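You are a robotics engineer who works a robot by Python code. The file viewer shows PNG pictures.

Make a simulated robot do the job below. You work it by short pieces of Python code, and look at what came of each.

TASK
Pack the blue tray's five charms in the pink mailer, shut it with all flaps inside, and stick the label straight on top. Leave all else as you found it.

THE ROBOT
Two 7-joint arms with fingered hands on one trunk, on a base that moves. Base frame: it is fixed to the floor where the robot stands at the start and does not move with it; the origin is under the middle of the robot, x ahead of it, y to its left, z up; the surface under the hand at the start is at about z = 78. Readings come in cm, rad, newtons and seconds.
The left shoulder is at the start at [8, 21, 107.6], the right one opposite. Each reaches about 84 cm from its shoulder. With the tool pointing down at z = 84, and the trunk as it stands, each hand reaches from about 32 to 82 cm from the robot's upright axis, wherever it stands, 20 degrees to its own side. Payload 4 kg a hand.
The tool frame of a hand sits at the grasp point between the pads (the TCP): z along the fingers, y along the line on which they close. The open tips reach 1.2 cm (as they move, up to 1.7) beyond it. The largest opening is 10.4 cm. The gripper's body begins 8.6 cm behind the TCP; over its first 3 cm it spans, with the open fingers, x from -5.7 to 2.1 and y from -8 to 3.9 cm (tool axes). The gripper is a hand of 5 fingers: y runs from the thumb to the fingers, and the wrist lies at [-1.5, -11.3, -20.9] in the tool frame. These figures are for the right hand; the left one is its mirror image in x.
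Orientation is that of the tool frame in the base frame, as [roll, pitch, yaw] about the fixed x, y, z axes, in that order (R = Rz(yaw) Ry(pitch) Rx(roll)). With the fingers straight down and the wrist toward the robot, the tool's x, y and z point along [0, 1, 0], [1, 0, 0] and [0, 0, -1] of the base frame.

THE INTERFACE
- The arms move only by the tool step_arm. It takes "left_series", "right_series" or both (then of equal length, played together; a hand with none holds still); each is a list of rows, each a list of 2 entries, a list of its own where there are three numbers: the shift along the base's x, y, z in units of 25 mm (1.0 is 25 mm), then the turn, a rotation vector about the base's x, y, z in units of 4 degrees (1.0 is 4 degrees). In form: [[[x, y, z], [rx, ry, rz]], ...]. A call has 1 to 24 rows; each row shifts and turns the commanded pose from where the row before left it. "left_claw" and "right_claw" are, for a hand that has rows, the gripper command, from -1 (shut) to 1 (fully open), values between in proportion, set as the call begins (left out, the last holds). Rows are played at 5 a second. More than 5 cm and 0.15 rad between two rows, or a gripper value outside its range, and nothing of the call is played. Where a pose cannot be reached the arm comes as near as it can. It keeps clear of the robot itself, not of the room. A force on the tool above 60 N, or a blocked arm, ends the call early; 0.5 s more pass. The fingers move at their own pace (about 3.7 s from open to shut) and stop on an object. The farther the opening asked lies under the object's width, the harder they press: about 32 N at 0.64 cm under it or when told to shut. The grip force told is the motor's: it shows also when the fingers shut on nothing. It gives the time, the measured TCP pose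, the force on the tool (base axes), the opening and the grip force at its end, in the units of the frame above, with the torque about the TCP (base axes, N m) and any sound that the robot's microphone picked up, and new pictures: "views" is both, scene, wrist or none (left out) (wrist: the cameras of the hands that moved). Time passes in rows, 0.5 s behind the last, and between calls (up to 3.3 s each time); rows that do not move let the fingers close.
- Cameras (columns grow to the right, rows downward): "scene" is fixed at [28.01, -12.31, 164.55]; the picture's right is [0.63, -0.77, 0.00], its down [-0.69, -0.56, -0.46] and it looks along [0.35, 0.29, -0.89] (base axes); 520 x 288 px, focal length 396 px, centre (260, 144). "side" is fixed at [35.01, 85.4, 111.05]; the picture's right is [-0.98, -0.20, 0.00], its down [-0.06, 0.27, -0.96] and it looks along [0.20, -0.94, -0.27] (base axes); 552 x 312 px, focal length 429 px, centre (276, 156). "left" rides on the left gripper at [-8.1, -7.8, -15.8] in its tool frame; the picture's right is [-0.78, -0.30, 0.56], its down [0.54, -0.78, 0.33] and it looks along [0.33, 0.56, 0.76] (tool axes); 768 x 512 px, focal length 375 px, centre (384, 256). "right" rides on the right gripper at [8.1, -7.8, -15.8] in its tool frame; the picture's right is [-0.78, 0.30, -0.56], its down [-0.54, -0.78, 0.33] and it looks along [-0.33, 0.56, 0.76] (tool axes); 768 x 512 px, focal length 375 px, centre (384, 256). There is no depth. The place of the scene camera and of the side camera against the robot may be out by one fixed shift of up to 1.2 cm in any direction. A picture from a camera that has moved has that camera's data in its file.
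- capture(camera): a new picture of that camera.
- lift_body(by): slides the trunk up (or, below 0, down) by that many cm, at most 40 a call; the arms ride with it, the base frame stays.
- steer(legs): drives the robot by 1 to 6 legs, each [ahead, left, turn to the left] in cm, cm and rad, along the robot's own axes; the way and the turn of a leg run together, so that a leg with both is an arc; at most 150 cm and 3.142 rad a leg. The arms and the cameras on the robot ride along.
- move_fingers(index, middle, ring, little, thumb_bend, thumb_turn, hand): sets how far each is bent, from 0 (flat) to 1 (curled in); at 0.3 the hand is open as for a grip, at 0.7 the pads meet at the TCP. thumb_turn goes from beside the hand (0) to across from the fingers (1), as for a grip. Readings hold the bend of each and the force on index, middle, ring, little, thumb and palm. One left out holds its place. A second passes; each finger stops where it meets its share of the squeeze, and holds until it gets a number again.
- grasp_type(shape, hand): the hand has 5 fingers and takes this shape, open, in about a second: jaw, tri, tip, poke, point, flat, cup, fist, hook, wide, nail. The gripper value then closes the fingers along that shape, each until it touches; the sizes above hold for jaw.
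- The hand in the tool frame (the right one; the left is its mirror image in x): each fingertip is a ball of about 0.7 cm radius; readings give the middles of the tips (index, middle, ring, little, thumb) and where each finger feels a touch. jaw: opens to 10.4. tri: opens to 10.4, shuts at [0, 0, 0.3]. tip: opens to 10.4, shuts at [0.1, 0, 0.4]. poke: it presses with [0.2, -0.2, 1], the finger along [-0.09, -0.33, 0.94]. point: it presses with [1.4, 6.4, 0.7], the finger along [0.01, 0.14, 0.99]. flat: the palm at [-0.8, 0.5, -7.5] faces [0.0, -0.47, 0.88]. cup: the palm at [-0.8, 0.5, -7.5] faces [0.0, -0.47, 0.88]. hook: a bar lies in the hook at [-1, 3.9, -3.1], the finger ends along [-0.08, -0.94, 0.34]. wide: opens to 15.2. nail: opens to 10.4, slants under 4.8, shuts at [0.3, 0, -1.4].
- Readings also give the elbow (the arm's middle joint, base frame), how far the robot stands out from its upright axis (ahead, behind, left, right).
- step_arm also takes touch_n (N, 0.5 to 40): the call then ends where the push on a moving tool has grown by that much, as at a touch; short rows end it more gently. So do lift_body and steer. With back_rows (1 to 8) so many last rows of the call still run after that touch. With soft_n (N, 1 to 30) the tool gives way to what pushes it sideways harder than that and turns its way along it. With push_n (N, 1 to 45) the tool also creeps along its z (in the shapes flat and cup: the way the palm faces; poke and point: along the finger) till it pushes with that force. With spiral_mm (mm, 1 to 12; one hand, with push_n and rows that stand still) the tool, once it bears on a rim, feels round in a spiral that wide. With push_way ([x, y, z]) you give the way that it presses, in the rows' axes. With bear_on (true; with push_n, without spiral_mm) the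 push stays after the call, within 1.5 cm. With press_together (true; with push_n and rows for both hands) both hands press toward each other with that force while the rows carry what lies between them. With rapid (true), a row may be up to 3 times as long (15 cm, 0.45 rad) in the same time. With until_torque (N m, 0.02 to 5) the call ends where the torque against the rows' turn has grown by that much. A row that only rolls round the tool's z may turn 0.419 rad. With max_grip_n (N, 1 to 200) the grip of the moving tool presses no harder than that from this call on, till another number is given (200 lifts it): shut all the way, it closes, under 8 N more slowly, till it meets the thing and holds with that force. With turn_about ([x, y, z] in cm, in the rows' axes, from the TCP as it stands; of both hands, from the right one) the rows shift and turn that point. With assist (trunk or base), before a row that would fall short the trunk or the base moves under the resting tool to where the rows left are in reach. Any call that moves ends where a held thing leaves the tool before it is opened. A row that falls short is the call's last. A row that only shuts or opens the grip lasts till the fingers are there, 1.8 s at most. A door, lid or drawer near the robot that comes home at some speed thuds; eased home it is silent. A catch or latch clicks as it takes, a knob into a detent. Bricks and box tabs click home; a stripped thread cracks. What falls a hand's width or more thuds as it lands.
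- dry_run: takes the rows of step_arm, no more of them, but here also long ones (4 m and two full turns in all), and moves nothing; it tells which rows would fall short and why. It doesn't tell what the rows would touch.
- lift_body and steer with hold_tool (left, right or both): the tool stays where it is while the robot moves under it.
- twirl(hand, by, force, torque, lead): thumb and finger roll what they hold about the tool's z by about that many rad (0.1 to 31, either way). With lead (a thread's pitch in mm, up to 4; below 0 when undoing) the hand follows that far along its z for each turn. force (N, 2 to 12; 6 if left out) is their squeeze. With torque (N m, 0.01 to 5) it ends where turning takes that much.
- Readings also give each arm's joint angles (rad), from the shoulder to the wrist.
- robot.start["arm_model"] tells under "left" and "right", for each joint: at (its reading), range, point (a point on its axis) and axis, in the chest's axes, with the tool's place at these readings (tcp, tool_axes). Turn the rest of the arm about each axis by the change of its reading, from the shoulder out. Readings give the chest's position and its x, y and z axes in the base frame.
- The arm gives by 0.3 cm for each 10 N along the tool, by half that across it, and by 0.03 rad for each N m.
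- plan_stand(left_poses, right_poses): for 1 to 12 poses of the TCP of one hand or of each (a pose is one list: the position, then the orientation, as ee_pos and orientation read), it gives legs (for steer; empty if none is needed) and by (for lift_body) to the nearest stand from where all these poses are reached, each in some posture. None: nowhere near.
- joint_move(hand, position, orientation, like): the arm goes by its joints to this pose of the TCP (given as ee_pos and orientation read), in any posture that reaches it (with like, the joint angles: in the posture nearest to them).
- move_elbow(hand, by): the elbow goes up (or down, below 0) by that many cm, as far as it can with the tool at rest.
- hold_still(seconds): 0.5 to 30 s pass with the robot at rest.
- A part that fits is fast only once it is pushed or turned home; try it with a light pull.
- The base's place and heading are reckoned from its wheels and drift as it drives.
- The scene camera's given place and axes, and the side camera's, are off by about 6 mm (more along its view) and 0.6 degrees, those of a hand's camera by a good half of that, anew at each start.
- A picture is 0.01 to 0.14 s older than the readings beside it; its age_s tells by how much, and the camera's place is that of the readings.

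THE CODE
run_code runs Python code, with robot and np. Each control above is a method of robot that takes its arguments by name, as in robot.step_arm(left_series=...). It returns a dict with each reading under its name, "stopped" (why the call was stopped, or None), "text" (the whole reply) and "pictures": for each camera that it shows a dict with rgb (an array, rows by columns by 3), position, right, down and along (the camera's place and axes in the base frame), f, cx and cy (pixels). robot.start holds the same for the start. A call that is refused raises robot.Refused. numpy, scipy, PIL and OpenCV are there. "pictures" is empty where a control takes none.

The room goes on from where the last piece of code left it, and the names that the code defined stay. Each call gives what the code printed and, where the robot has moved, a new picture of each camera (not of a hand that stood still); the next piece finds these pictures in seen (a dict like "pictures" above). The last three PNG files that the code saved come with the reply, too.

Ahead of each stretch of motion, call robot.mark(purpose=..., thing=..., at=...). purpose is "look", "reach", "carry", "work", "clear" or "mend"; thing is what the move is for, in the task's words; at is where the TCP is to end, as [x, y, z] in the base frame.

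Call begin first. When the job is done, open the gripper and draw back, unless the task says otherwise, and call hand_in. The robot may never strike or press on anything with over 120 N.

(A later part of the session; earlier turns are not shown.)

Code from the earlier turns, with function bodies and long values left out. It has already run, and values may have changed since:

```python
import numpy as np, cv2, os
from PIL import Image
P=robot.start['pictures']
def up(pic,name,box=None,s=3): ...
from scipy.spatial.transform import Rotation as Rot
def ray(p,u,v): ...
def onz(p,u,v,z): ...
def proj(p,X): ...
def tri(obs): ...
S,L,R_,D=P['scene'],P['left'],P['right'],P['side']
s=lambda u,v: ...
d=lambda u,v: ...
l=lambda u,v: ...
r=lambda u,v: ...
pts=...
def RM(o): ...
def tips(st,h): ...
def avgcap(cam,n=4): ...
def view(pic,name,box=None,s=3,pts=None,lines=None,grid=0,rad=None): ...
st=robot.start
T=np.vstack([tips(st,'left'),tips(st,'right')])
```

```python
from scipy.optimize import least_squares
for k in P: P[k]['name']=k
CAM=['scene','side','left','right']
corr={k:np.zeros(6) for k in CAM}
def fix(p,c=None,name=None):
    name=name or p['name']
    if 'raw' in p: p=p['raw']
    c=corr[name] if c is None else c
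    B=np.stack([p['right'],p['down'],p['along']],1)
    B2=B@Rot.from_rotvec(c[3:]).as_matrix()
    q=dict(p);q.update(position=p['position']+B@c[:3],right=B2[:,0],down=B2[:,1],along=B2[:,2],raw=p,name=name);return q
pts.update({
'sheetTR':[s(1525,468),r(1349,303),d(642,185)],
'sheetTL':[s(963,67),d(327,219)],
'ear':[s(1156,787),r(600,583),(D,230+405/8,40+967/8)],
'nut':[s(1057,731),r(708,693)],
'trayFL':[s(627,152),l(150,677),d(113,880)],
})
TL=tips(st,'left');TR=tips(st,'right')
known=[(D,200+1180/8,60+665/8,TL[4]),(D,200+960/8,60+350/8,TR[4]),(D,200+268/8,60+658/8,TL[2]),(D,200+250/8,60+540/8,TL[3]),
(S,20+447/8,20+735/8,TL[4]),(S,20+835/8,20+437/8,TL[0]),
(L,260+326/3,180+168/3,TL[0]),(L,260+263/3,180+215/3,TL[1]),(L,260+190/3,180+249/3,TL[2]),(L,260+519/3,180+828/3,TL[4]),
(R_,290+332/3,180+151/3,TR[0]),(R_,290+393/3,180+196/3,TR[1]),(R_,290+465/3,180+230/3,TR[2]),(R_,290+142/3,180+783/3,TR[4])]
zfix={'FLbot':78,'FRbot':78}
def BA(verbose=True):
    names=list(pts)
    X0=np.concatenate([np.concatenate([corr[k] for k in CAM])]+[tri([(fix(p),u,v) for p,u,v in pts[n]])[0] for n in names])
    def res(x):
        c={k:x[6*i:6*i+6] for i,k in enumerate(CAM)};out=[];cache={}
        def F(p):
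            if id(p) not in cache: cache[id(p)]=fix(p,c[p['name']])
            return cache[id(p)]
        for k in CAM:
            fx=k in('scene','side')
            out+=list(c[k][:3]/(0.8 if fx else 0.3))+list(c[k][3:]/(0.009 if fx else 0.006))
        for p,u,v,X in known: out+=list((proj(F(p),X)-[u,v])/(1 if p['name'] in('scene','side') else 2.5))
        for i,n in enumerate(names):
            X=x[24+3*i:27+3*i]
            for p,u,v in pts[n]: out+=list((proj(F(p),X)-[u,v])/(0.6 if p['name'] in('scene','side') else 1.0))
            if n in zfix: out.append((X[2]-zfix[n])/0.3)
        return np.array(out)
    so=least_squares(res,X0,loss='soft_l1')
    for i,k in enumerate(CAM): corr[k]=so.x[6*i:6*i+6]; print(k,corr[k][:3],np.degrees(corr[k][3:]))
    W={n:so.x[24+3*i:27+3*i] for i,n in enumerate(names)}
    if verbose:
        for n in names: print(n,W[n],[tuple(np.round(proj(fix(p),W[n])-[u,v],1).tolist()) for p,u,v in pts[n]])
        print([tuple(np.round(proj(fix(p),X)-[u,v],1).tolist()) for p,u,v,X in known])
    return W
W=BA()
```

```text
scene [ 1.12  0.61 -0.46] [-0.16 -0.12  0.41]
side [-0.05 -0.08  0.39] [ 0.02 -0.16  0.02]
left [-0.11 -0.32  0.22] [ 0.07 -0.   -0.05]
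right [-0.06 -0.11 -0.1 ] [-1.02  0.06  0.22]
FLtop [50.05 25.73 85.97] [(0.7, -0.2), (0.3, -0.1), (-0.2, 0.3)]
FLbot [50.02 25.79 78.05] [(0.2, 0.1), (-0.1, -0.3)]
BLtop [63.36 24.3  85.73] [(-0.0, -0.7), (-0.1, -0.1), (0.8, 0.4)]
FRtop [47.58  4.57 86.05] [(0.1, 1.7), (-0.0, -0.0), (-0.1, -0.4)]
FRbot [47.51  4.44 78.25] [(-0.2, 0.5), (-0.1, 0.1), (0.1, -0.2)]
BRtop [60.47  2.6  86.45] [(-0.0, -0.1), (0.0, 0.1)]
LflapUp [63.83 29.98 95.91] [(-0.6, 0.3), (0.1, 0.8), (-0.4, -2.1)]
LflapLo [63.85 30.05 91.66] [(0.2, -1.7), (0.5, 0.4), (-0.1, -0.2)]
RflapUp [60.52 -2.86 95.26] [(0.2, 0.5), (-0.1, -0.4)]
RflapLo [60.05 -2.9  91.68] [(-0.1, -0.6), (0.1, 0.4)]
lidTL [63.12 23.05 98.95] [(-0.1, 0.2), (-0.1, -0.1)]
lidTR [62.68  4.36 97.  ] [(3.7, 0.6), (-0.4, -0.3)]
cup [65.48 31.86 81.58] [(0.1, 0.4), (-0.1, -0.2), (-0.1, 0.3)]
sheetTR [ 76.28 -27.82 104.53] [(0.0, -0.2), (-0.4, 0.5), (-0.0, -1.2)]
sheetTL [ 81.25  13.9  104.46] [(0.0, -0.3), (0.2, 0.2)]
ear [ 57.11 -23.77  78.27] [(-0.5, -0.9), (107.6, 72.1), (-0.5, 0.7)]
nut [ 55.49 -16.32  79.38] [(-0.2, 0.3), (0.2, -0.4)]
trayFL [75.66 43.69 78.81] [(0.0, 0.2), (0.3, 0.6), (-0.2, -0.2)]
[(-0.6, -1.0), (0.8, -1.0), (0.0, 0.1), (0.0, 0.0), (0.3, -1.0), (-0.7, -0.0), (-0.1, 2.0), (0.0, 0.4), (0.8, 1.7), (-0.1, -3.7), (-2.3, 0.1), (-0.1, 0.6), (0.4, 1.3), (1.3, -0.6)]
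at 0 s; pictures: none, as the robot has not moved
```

```python
pts['ear']=pts['ear'][:2]; pts.pop('lidTR'); pts['ear']=[s(1156,787)]; pts.pop('ear')
W=BA(False)
def cap(cam,n=3):
    p=avgcap(cam,n);p['name']=cam;return fix(p)
def rect(p,z,xr,yr,s=30):
    # image: up = +x, left = +y
    xs=np.arange(xr[1],xr[0],-1/s);ys=np.arange(yr[1],yr[0],-1/s)
    X,Y=np.meshgrid(xs,ys,indexing='ij')
    uv=proj(p,np.stack([X,Y,np.full_like(X,z)],-1)).astype(np.float32)-0.5
    im=cv2.remap(p['rgb'],uv[...,0],uv[...,1],cv2.INTER_CUBIC)
    for x in range(int(np.ceil(xr[0])),int(xr[1])+1):
        if x%2==0:
            v=int((xr[1]-x)*s);cv2.line(im,(0,v),(8,v),(0,255,0),1);cv2.putText(im,str(x),(10,v+4),0,0.4,(0,255,0),1)
            for y in range(int(np.ceil(yr[0])),int(yr[1])+1):
                if y%2==0: cv2.circle(im,(int((yr[1]-y)*s),v),1,(0,255,0),-1)
    for y in range(int(np.ceil(yr[0])),int(yr[1])+1):
        if y%2==0:
            u=int((yr[1]-y)*s);cv2.line(im,(u,0),(u,8),(0,255,0),1);cv2.putText(im,str(y),(u-8,20),0,0.4,(0,255,0),1)
    return im
S1=cap('scene',6);D1=cap('side',6);L1=cap('left',4);R1=cap('right',4)
Image.fromarray(rect(S1,78.5,(70,96),(14,46),36)).save('a.png')
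Image.fromarray(rect(D1,78.5,(70,96),(14,46),36)).save('b.png')
view(D1,'c.png',(0,195,180,305),9)
for u,v in [(385,392),(600,316),(768,257)]: print(onz(L1,u,v,78))
print(onz(R1,0,411,78),onz(R1,200,512,78),onz(L1,293,135,78))
```

```text
scene [ 0.63  0.4  -0.62] [-0.28  0.22  0.32]
side [-0.01  0.02  0.35] [ 0.15 -0.2  -0.06]
left [-0.14 -0.32  0.22] [ 0.1   0.06 -0.1 ]
right [-0.01  0.14  0.01] [-0.4  -0.09  0.31]
[46.91 53.92 78.  ]
[43.91 30.49 78.  ]
[42.33 18.35 78.  ]
[41.23  4.62 78.  ] [39.44 -9.78 78.  ] [99.09 56.83 78.  ]
at 0 s; pictures: a.png, b.png, c.png
```

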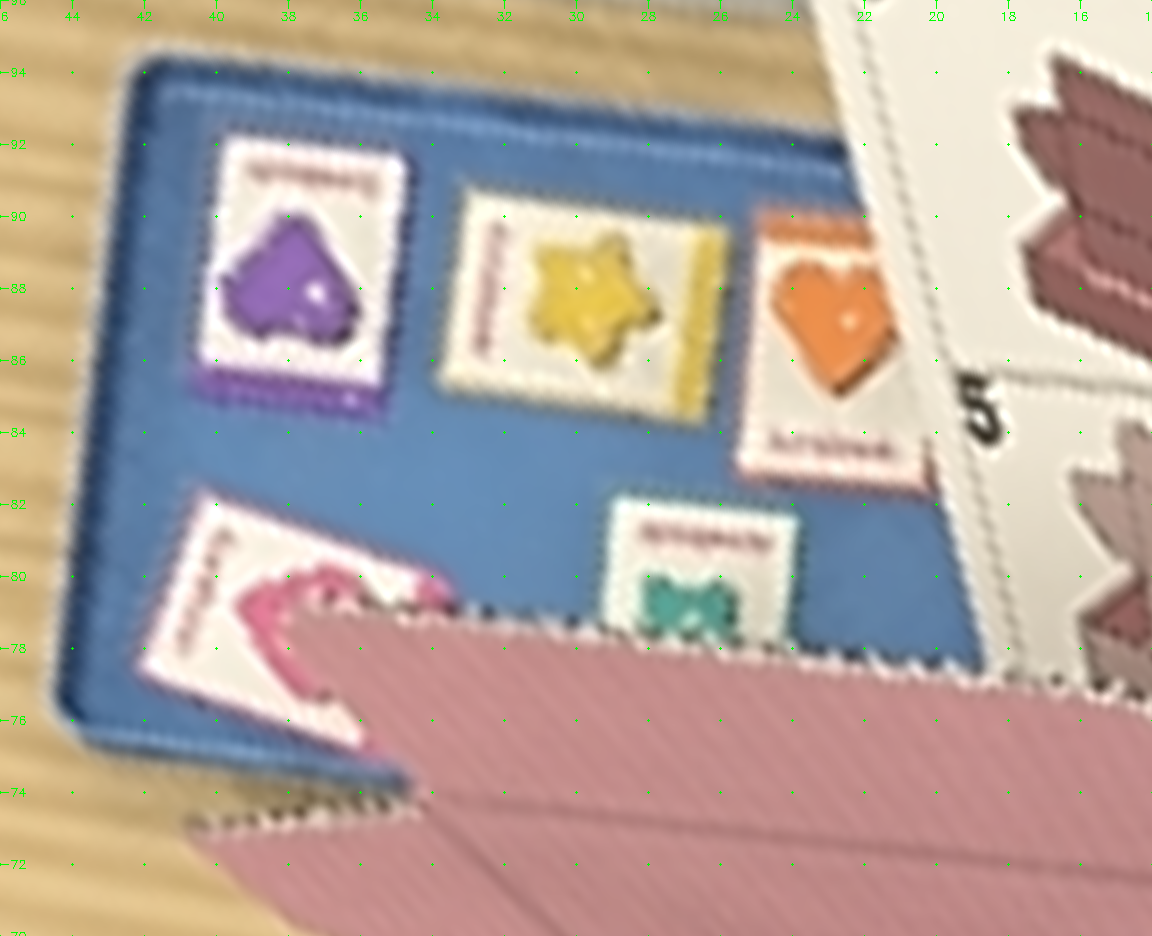

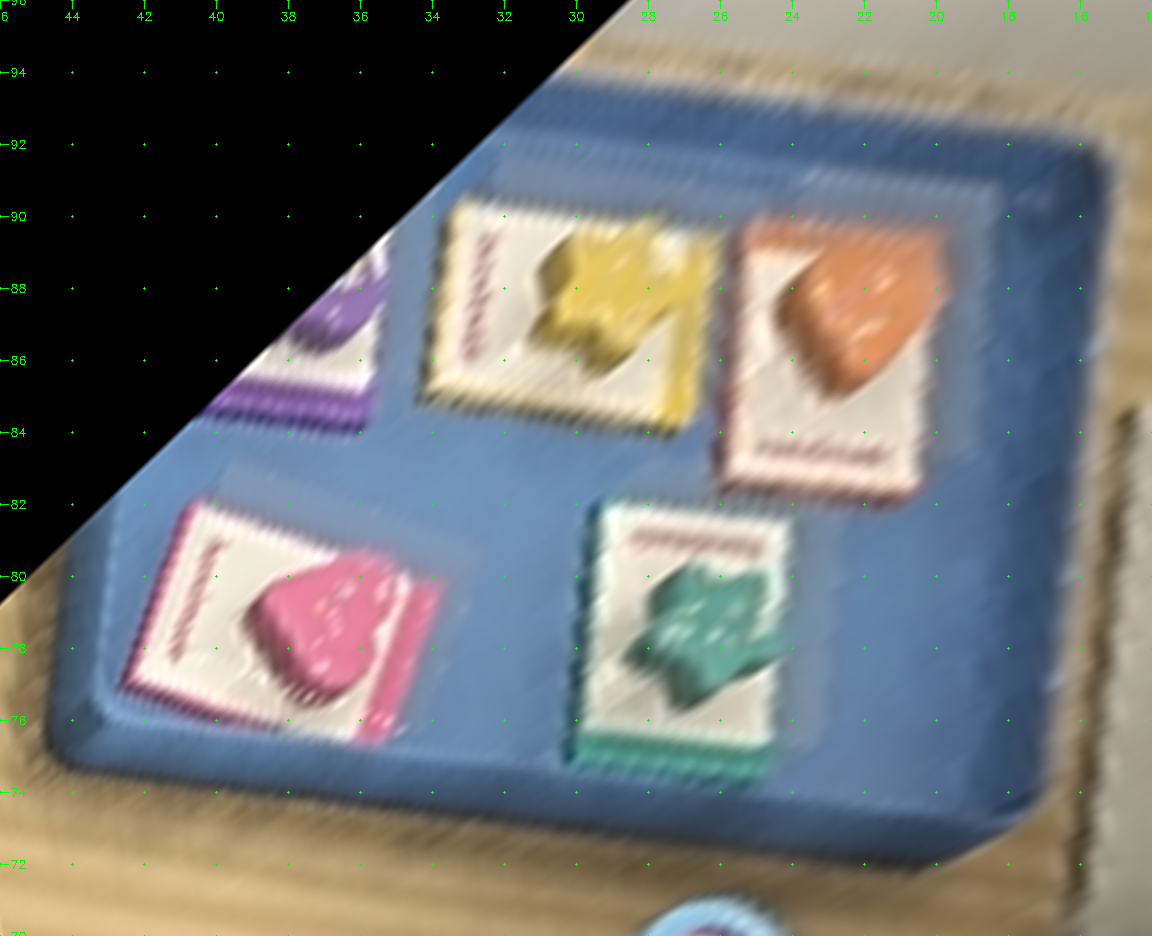

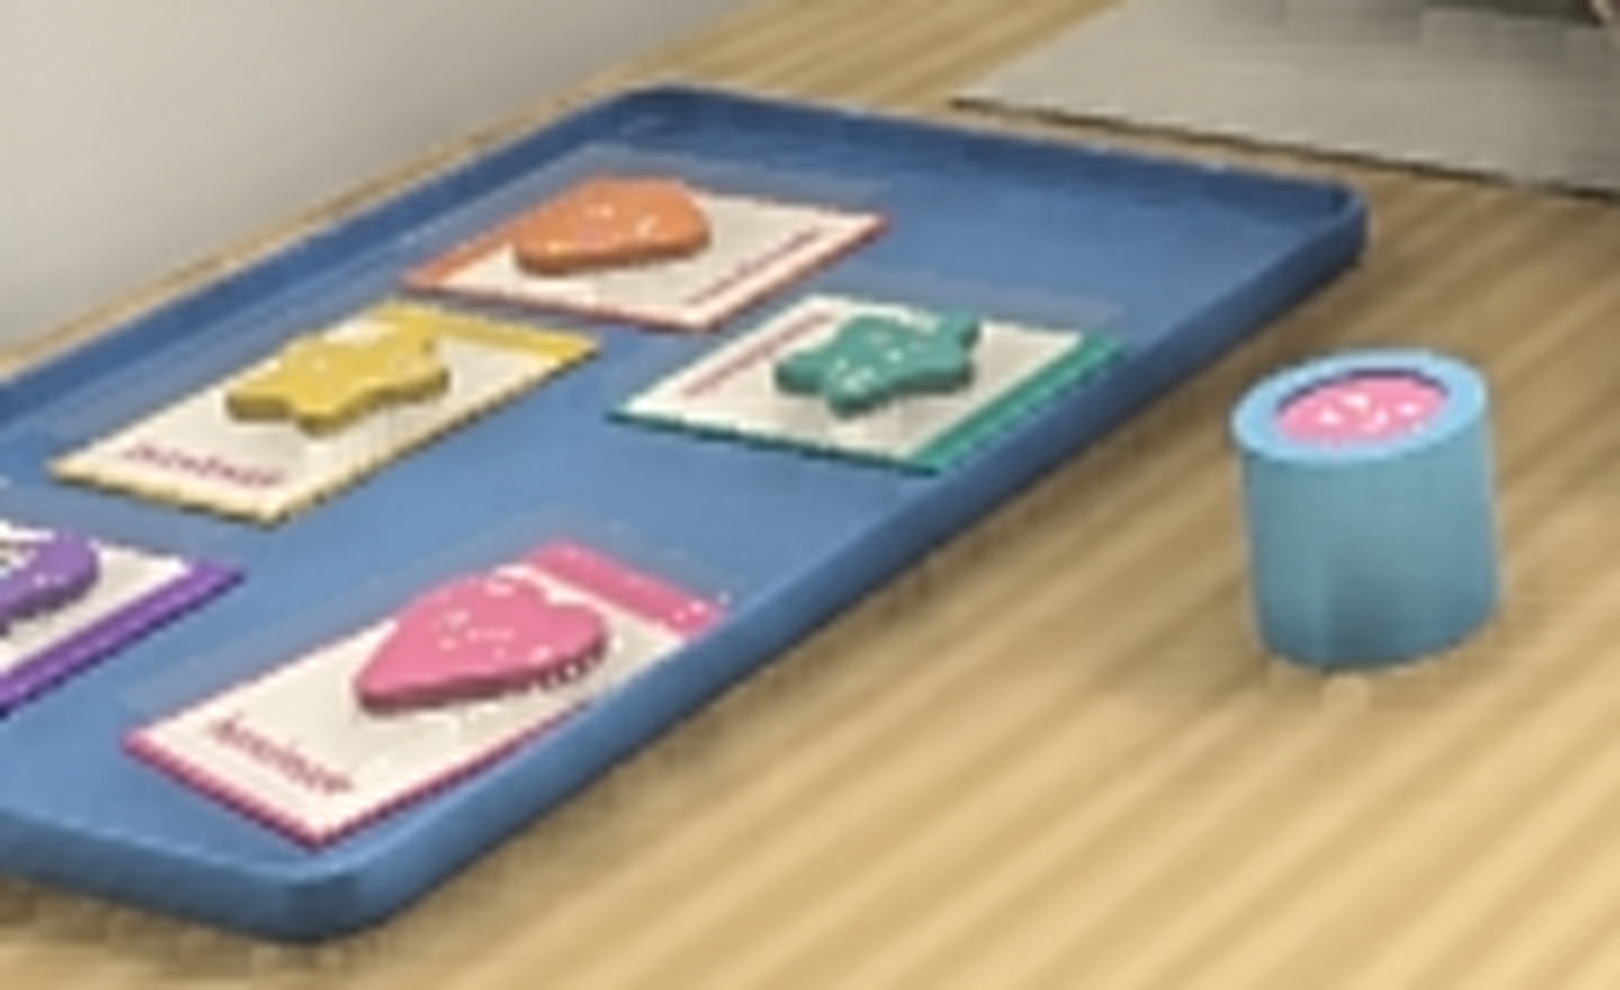

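```python
AM=robot.start['arm_model']
def fk(h,q,chest=None):
    m=AM[h];Rr=np.eye(3);t=np.zeros(3);js=[];ax=[]
    for i in range(7):
        p=np.array(m['point'][i]);a=np.array(m['axis'][i]);a=a/np.linalg.norm(a)
        js.append(Rr@p+t);ax.append(Rr@a)
        th=q[i]-m['at'][i];K=np.array([[0,-a[2],a[1]],[a[2],0,-a[0]],[-a[1],a[0],0]])
        Ri=np.eye(3)+np.sin(th)*K+(1-np.cos(th))*K@K
        t=t+Rr@(p-Ri@p);Rr=Rr@Ri
    p=Rr@np.array(m['tcp'])+t;Rt=Rr@np.array(m['tool_axes']).T;js=np.array(js);ax=np.array(ax)
    if chest is not None:
        c,C=chest;p=C@p+c;Rt=C@Rt;js=js@C.T+c;ax=ax@C.T
    return p,Rt,js,ax
def chest_of(st): return np.array(st['chest position']),np.array(st['chest axes']).T
def Rz(a): return Rot.from_euler('z',a,degrees=True).as_matrix()
def Rax(v,a): v=np.array(v,float);return Rot.from_rotvec(v/np.linalg.norm(v)*np.radians(a)).as_matrix()
def ik(h,p,Rt,chest,q0,it=80):
    q=np.array(q0,float);rg=np.array(AM[h]['range'])
    for k in range(it):
        pp,RR,js,ax=fk(h,q,chest)
        e=np.r_[(p-pp)/30,Rot.from_matrix(Rt@RR.T).as_rotvec()]
        J=np.vstack([np.cross(ax,pp-js).T/30,ax.T])
        Ji=J.T@np.linalg.inv(J@J.T+1e-3*np.eye(6))
        x=(q-rg.mean(1))/(rg[:,1]-rg[:,0])*2
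        dq=Ji@e+(np.eye(7)-Ji@J)@(-0.3*x**5)*(k<it-8)
        n=np.abs(dq).max()
        if n>0.3:dq*=0.3/n
        q=np.clip(q+dq,rg[:,0],rg[:,1])
    return q,np.linalg.norm(e[:3])*30+np.linalg.norm(e[3:])*20,np.minimum(q-rg[:,0],rg[:,1]-q).min(),js
for h in('left','right'): print(fk(h,st[h+'_joint angles'],chest_of(st))[0],st[h+'_ee_pos'])
R0=np.array([[0,1,0],[1,0,0],[0,0,-1.]]).T
def Rt(psi,lean=0,pitch=0):
    # psi: heading of tool y; lean: about tool y; pitch: about tool x (positive: fingers point forward)
    return Rz(psi)@R0@Rax([1,0,0],-pitch)@Rax([0,1,0],lean)
def pose(p,Rm): return [float(a) for a in list(p)+list(Rot.from_matrix(Rm).as_euler('xyz'))]
print(Rt(-96,25)[:,2],Rt(0,0,30)[:,2])
print('leg',tri([(S1,500/3,543/3),(L1,512,400)]))
for lean in(0,25):
    ps=[pose([88.3,37.7,79.4],Rt(-96.5,lean)),pose([87.4,30,79.4],Rt(-8)),pose([86.1,22.8,79.4],Rt(-96,lean)),pose([78.3,27,79.4],Rt(-96,0)),pose([78.5,38,79.4],Rt(-109)),pose([55,14,80],Rt(-96,lean)),pose([55,14,92],Rt(-96,lean))]
    print(robot.plan_stand(left_poses=ps)['text'])
X=onz(D1,125/9,195+742/9,78.4);print(X,[ (proj(D1,X+[0,0,t])-[0,195])*9 for t in(0.7,0.8,0.9,1.0)])
```

```text
[ 42.53  39.4  100.28] [42.86, 39.59, 100.11]
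[50.66 -9.36 97.  ] [50.97, -9.2, 96.93]
[ 0.42 -0.04 -0.91] [ 0.5   0.   -0.87]
leg (array([52.57, 61.18, -2.02]), [array([-0.6,  0.7]), array([-0.7, -1.4])])
legs: [[22.5, 45.0, 0.0], [0.0, 0.0, -1.047]]
by: 0.0
legs: [[15.0, 37.5, 0.0], [0.0, 0.0, -1.047]]
by: 0.0
[82.16 40.6  78.4 ] [array([117.22, 702.05]), array([116.16, 696.31]), array([115.1 , 690.58]), array([114.03, 684.83])]
at 0 s; pictures: scene, side
```

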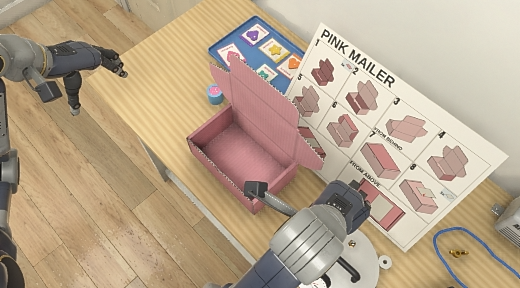

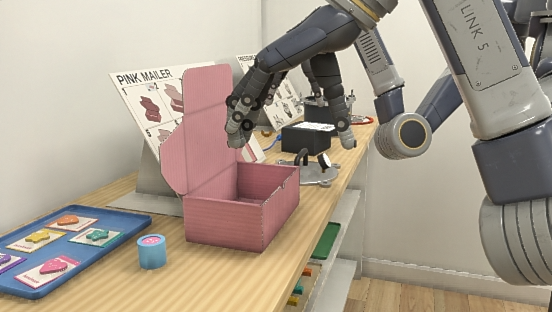

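```python
def chestat(x,y,hd,z=107.6): return np.array([x+0.3,y,z]),Rz(hd)
print(robot.plan_stand(left_poses=[pose([110,0,110],Rt(0))])['text'],robot.plan_stand(left_poses=[pose([130,0,110],Rt(0))])['text'])
lean=18
PS={'pink':([78.5,38,79.2],Rt(-109,lean)),'purple':([88.3,37.7,79.2],Rt(-96.5,lean)),'green':([78.3,27,79.2],Rt(-96,lean)),'yellow':([87.4,30,79.2],Rt(-8)),'orange':([86.1,22.8,79.2],Rt(-96,lean)),
'via':([62,40,90],Rt(-96,lean)),'via2':([55,31,90],Rt(-96,lean)),'over':([55,14,89],Rt(-96,lean)),'in':([55,14,79.5],Rt(-96,lean))}
for stand in [(16,36,-45,107.6),(16,36,-45,118),(14,32,-35,107.6),(14,32,-35,116),(16,38,-50,118),(16,38,-50,124),(14,40,-45,116)]:
    q=np.array(st['left_joint angles']);print(stand)
    for k,(p,Rm) in PS.items():
        q,e,m,js=ik('left',np.array(p),Rm,chestat(*stand),q)
        print('  ',k,round(e,2),round(m,2),q,js[3])
```

```text
legs: None
by: None legs: None
by: None
(16, 36, -45, 107.6)
   pink 0.0 0.34 [ 1.52  0.89 -1.01  1.46  1.41 -1.58 -1.52] [52.13 61.74 87.95]
   purple 0.0 0.56 [ 1.31  1.02 -0.92  1.11  1.36 -1.41 -1.47] [57.38 59.19 91.09]
   green 0.0 0.57 [ 1.29  0.83 -1.04  1.58  1.14 -1.36 -1.05] [54.46 57.2  86.7 ]
   yellow 0.0 0.58 [ 1.03  0.85 -0.88  1.45  0.33 -1.43  0.55] [57.19 52.08 86.92]
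   orange 0.0 0.79 [ 1.06  1.04 -1.02  1.18  1.27 -1.22 -1.14] [60.48 53.73 91.6 ]
   via 0.0 0.08 [ 1.77  0.76 -0.78  2.23  1.5  -1.93 -0.88] [46.18 62.34 84.88]
   via2 0.0 0.07 [ 1.66  0.98 -1.11  2.5   1.41 -1.6  -0.36] [50.83 65.2  90.29]
   over 0.0 0.39 [ 0.93  1.41 -1.41  2.17  1.06 -1.26  0.26] [ 65.53  51.38 102.72]
   in 0.0 0.44 [ 1.02  1.03 -1.65  2.13  0.68 -1.2   0.11] [61.17 53.16 92.38]
(16, 36, -45, 118)
   pink 0.0 0.43 [ 1.39  0.59 -0.76  1.31  1.09 -1.58 -1.8 ] [48.63 55.19 92.39]
   purple 0.0 0.67 [ 1.2   0.82 -0.72  0.94  1.16 -1.33 -1.71] [55.15 54.93 96.53]
   green 0.0 0.67 [ 1.11  0.49 -0.72  1.43  0.87 -1.34 -1.38] [48.22 50.62 90.88]
   yellow 0.0 0.83 [ 0.75  0.54 -0.41  1.3   0.02 -1.18  0.31] [50.45 45.57 91.42]
   orange 0.0 0.85 [ 0.93  0.79 -0.76  1.02  1.05 -1.16 -1.39] [56.38 49.46 95.89]
   via 4.29 0.0 [ 1.35  0.15 -0.29  2.19  0.91 -2.01 -1.48] [38.57 47.16 88.12]
   via2 0.0 0.12 [ 0.28 -0.14  0.32  2.44  0.69 -1.85 -1.23] [31.   47.62 88.59]
   over 0.0 0.4 [ 0.06  0.17 -0.22  2.12  0.25 -1.6  -0.73] [39.23 43.48 88.17]
   in 0.0 0.62 [ 0.07 -0.05 -0.2   1.95  0.24 -1.24 -0.87] [34.29 47.78 88.18]
(14, 32, -35, 107.6)
   pink 0.0 0.55 [ 1.32  1.06 -1.15  1.27  1.59 -1.45 -1.6 ] [51.03 62.88 92.45]
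   purple 0.0 0.66 [ 1.06  1.15 -0.98  0.86  1.49 -1.35 -1.59] [56.14 57.91 94.5 ]
   green 0.0 0.75 [ 1.12  0.99 -1.15  1.41  1.31 -1.24 -1.11] [53.33 58.27 90.69]
   yellow 0.0 0.73 [ 0.92  1.05 -1.09  1.27  0.54 -1.28  0.63] [56.43 54.02 91.92]
   orange 0.0 0.82 [ 0.82  1.13 -1.02  0.96  1.37 -1.19 -1.27] [58.33 51.92 93.93]
   via 0.0 0.18 [ 1.69  0.94 -0.97  2.09  1.57 -1.71 -0.94] [42.44 66.19 89.15]
   via2 0.0 0.2 [ 1.56  1.09 -1.18  2.37  1.47 -1.46 -0.48] [46.47 67.08 93.24]
   over 0.0 0.47 [ 0.84  1.38 -1.38  2.1   1.12 -1.22  0.08] [ 60.76  53.23 101.58]
   in 0.0 0.51 [ 0.92  0.99 -1.57  2.06  0.78 -1.17 -0.08] [55.94 54.25 91.34]
(14, 32, -35, 116)
   pink 0.0 0.59 [ 1.28  0.87 -1.09  1.15  1.42 -1.41 -1.76] [49.12 59.91 96.12]
   purple 0.0 0.68 [ 1.    1.02 -0.89  0.72  1.39 -1.27 -1.76] [55.09 55.41 99.26]
   green 0.0 0.8 [ 1.07  0.76 -1.04  1.3   1.14 -1.2  -1.3 ] [49.83 55.01 93.71]
   yellow 0.0 0.86 [ 0.77  0.76 -0.78  1.16  0.25 -1.15  0.44] [51.88 49.18 93.44]
   orange 0.0 0.8 [ 0.75  0.97 -0.91  0.83  1.27 -1.1  -1.44] [56.25 49.61 98.18]
   via 0.0 0.09 [ 1.6   0.44 -0.83  2.07  1.14 -1.91 -1.28] [37.91 55.19 88.41]
   via2 0.0 0.05 [ 1.2   0.13 -0.72  2.35  0.79 -1.96 -1.15] [33.9  47.04 86.12]
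   over 0.0 0.5 [ 0.89  0.87 -1.44  2.07  0.75 -1.3  -0.19] [53.9  52.85 96.5 ]
   in 0.0 0.64 [ 1.11  0.47 -1.61  1.93  0.51 -1.16 -0.52] [43.63 52.96 89.36]
(16, 38, -50, 118)
   pink 0.0 0.35 [ 1.37  0.52 -0.57  1.34  0.98 -1.65 -1.83] [48.64 52.91 91.25]
   purple 0.0 0.61 [ 1.23  0.76 -0.56  0.98  1.04 -1.4  -1.72] [55.07 53.31 95.16]
   green 0.0 0.61 [ 1.09  0.43 -0.55  1.46  0.79 -1.39 -1.42] [47.75 48.83 90.09]
   yellow 0.0 0.81 [ 0.74  0.5  -0.25  1.33 -0.04 -1.19  0.26] [50.02 44.19 90.87]
   orange 0.0 0.8 [ 0.96  0.73 -0.63  1.05  0.95 -1.2  -1.4 ] [55.96 48.33 94.7 ]
   via 5.28 0.0 [ 1.31  0.13 -0.15  2.22  0.9  -2.01 -1.49] [38.88 46.47 88.05]
   via2 0.0 0.1 [ 0.15 -0.19  0.49  2.47  0.7  -1.81 -1.18] [31.24 49.53 88.88]
   over 0.0 0.4 [-0.08  0.16 -0.    2.13  0.21 -1.61 -0.74] [38.91 43.2  88.12]
   in 0.0 0.61 [-0.09 -0.06  0.01  1.96  0.23 -1.23 -0.83] [35.2  48.47 88.21]
(16, 38, -50, 124)
   pink 0.0 0.44 [ 1.29  0.45 -0.45  1.2   0.9  -1.56 -1.99] [47.54 50.9  96.34]
   purple 0.0 0.7 [ 1.16  0.71 -0.47  0.82  1.   -1.3  -1.87] [ 54.58  51.55 100.26]
   green 0.0 0.73 [ 1.01  0.36 -0.43  1.31  0.76 -1.27 -1.57] [45.98 47.45 95.36]
   yellow 0.0 1.0 [ 0.67  0.45 -0.16  1.19 -0.08 -1.01  0.25] [48.45 43.51 96.23]
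   orange 0.0 0.86 [ 0.89  0.68 -0.54  0.89  0.94 -1.09 -1.56] [54.78 46.79 99.67]
   via 0.0 0.08 [ 0.61 -0.06  0.54  2.12  0.8  -1.93 -1.71] [33.65 45.37 94.21]
   via2 0.0 0.23 [-0.2  -0.5   0.65  2.34  0.75 -1.35 -1.16] [28.62 58.79 98.51]
   over 0.0 0.53 [-0.42  0.01  0.34  2.03  0.22 -1.36 -0.8 ] [36.2  46.91 94.04]
   in 0.0 0.76 [-0.45 -0.13  0.33  1.8   0.26 -1.01 -0.83] [35.29 50.78 94.53]
(14, 40, -45, 116)
   pink 0.0 0.53 [ 1.34  0.73 -0.92  1.27  1.22 -1.46 -1.67] [49.97 60.66 92.92]
   purple 0.0 0.75 [ 1.12  0.92 -0.82  0.87  1.25 -1.26 -1.63] [55.91 58.25 96.95]
   green 0.0 0.78 [ 1.09  0.67 -0.91  1.34  0.98 -1.22 -1.22] [51.04 56.01 91.87]
   yellow 0.0 0.81 [ 0.76  0.7  -0.6   1.18  0.1  -1.2   0.48] [52.74 49.87 92.16]
   orange 0.0 0.84 [ 0.83  0.93 -0.84  0.88  1.15 -1.09 -1.33] [57.68 51.74 97.06]
   via 0.0 0.03 [ 1.43  0.29 -0.6   2.17  0.95 -1.97 -1.24] [39.58 54.42 86.87]
   via2 0.0 0.13 [ 1.03  0.09 -0.63  2.37  0.61 -1.88 -1.02] [35.33 50.64 86.03]
   over 0.0 0.58 [ 0.82  0.83 -1.34  1.98  0.64 -1.35 -0.11] [56.26 51.99 95.48]
   in 0.0 0.72 [ 0.92  0.37 -1.32  1.85  0.37 -1.21 -0.48] [44.48 52.57 87.88]
at 0 s; pictures: scene, side
```

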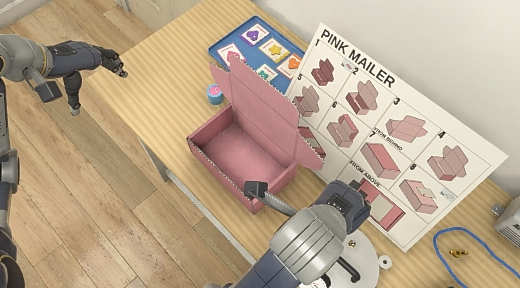

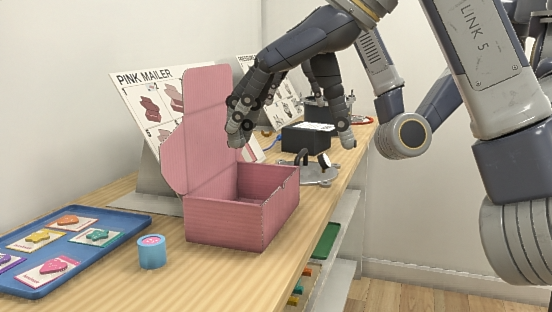

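```python
print(ik('right',np.array(st['right_ee_pos']),RM(st['right_orientation']),chestat(15,30,-32,116.6),st['right_joint angles'])[:3])
def leg_to(st,x,y,hd):
    x0,y0,h0=st['robot x, y, heading'];th=np.radians(hd)-h0
    dd=(Rz(-np.degrees(h0+th/2))@np.array([x-x0,y-y0,0]))[:2]
    if abs(th)>1e-6: dd=dd*(th/2)/np.sin(th/2)
    return [float(dd[0]),float(dd[1]),float(th)]
def show(r,hs=('left','right')):
    global st
    st={**st,**r}
    print('t',r['t'],'stopped',r['stopped'],'base',r.get('robot x, y, heading'),'chest',r.get('chest position'))
    for ln in r['text'].split('\n'):
        if not ln.startswith(('left_','right_','t:','trunk travel','robot x','stands out','chest ')): print('  >',ln)
    for h in hs:
        print(' ',h,r[h+'_ee_pos'],r[h+'_orientation'],'F',r[h+'_wrist_force'],'gap',r[h+'_finger_gap'],'grip',r[h+'_finger_force'],r[h+'_finger forces'],'\n     q',r[h+'_joint angles'],'elb',r[h+'_elbow'])
robot.mark(purpose='reach',thing='charms on the blue tray',at=[72,41,100])
show(robot.lift_body(by=9,hold_tool='both'))
show(robot.steer(legs=[leg_to(st,15,30,-32)],hold_tool='right'))
```

```text
(array([-0.88,  1.58,  1.53,  1.79, -0.95, -1.54, -1.47]), np.float64(1.685539730862487e-14), np.float64(0.47203087787288056))
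t 1.8 stopped None base [-0.08, 0.11, -0.002] chest [0.3, 0.14, 116.54]
  left [42.81, 39.6, 100.08] [-3.138, 0.003, 1.571] F [-0.6, -0.8, -0.5] gap 10.36 grip 0.0 [0.1, 0.0, 0.0, 0.0, 0.1, 0.0] 
     q [1.225, 0.88, -0.634, 1.927, 0.888, -1.861, -0.012] elb [14.51, 42.34, 96.33]
  right [50.87, -9.11, 96.81] [3.141, 0.002, 1.57] F [0.3, 0.3, -0.4] gap 10.36 grip 0.0 [0.0, 0.0, 0.0, 0.0, 0.0, 0.0] 
     q [-0.724, 0.757, 0.524, 1.847, -0.489, -1.808, -0.086] elb [21.83, -7.48, 93.69]
t 9.3 stopped None base [15.34, 30.37, -0.595] chest [15.88, 30.07, 116.55]
  left [73.26, 38.9, 100.24] [-3.141, 0.002, 0.975] F [-0.1, 0.3, 0.6] gap 10.36 grip 0.0 [0.0, 0.1, 0.0, 0.1, 0.0, 0.0] 
     q [1.225, 0.881, -0.632, 1.927, 0.89, -1.861, -0.01] elb [51.19, 57.16, 96.49]
  right [49.89, -10.4, 96.81] [3.141, -0.005, 1.528] F [-0.3, -1.1, 0.2] gap 10.36 grip 0.0 [0.0, 0.1, 0.0, 0.1, 0.1, 0.0] 
     q [-0.445, 0.81, 0.609, 1.803, -0.042, -1.977, -0.698] elb [30.64, 6.36, 94.68]
at 9 s; pictures: scene, right, left, side
```

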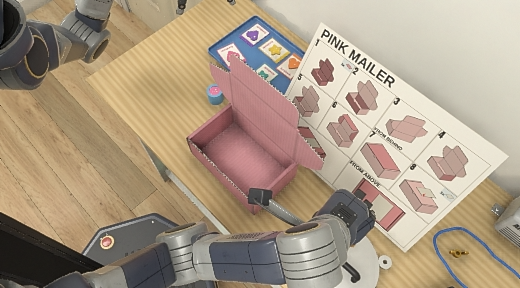

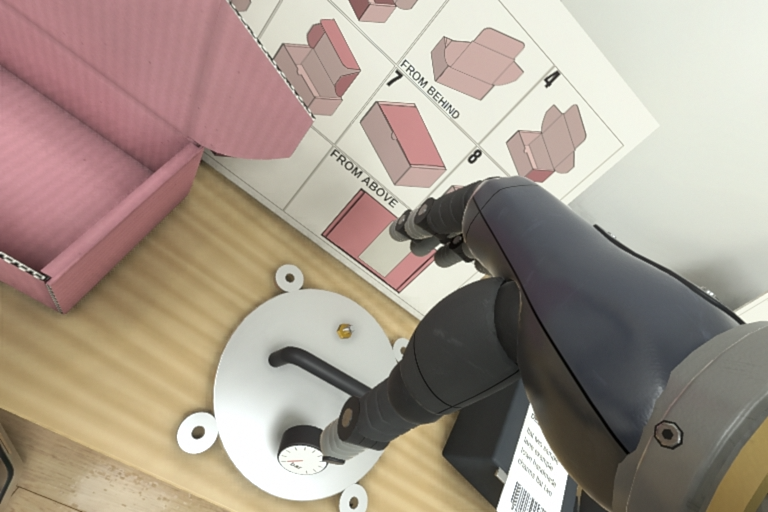

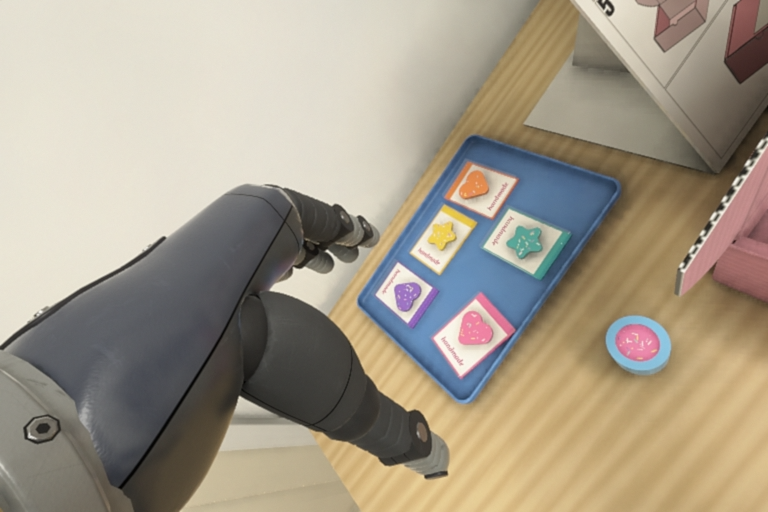

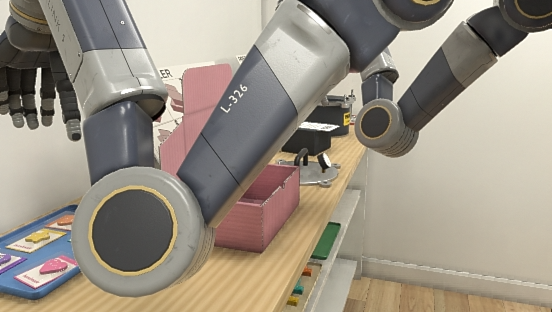

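```python
L2=cap('left',3);R2=cap('right',3);S2=cap('scene',3);D2=cap('side',3)
print(S2['raw']['position'],S2['raw']['right'],D2['raw']['position'])
Image.fromarray(rect(L2,78.45,(70,96),(14,46),36)).save('a.png')
view(R2,'b.png',None,2,[W[k] for k in('FRtop','FRbot','BRtop','RflapUp','RflapLo','sheetTR','nut')])
view(L2,'c.png',(340,100,768,420),3.5,[W[k] for k in('cup','LflapUp','LflapLo','BLtop','trayFL')])
for k in W: print(k,W[k])
```

```text
[ 28.01 -12.31 164.55] [ 0.63 -0.77  0.  ] [ 35.01  85.4  111.05]
FLtop [50.05 25.71 86.01]
FLbot [50.03 25.75 78.08]
BLtop [63.38 24.27 85.75]
FRtop [47.6   4.52 86.14]
FRbot [47.58  4.43 78.35]
BRtop [60.57  2.65 86.38]
LflapUp [63.85 29.99 95.93]
LflapLo [63.86 30.04 91.68]
RflapUp [60.55 -2.86 95.22]
RflapLo [60.11 -2.89 91.65]
lidTL [63.13 23.1  99.  ]
cup [65.51 31.82 81.57]
sheetTR [ 76.52 -27.9  104.46]
sheetTL [ 81.3   13.98 104.53]
nut [ 55.8  -16.43  78.86]
trayFL [75.71 43.64 78.74]
at 9 s; pictures: a.png, b.png, c.png
```

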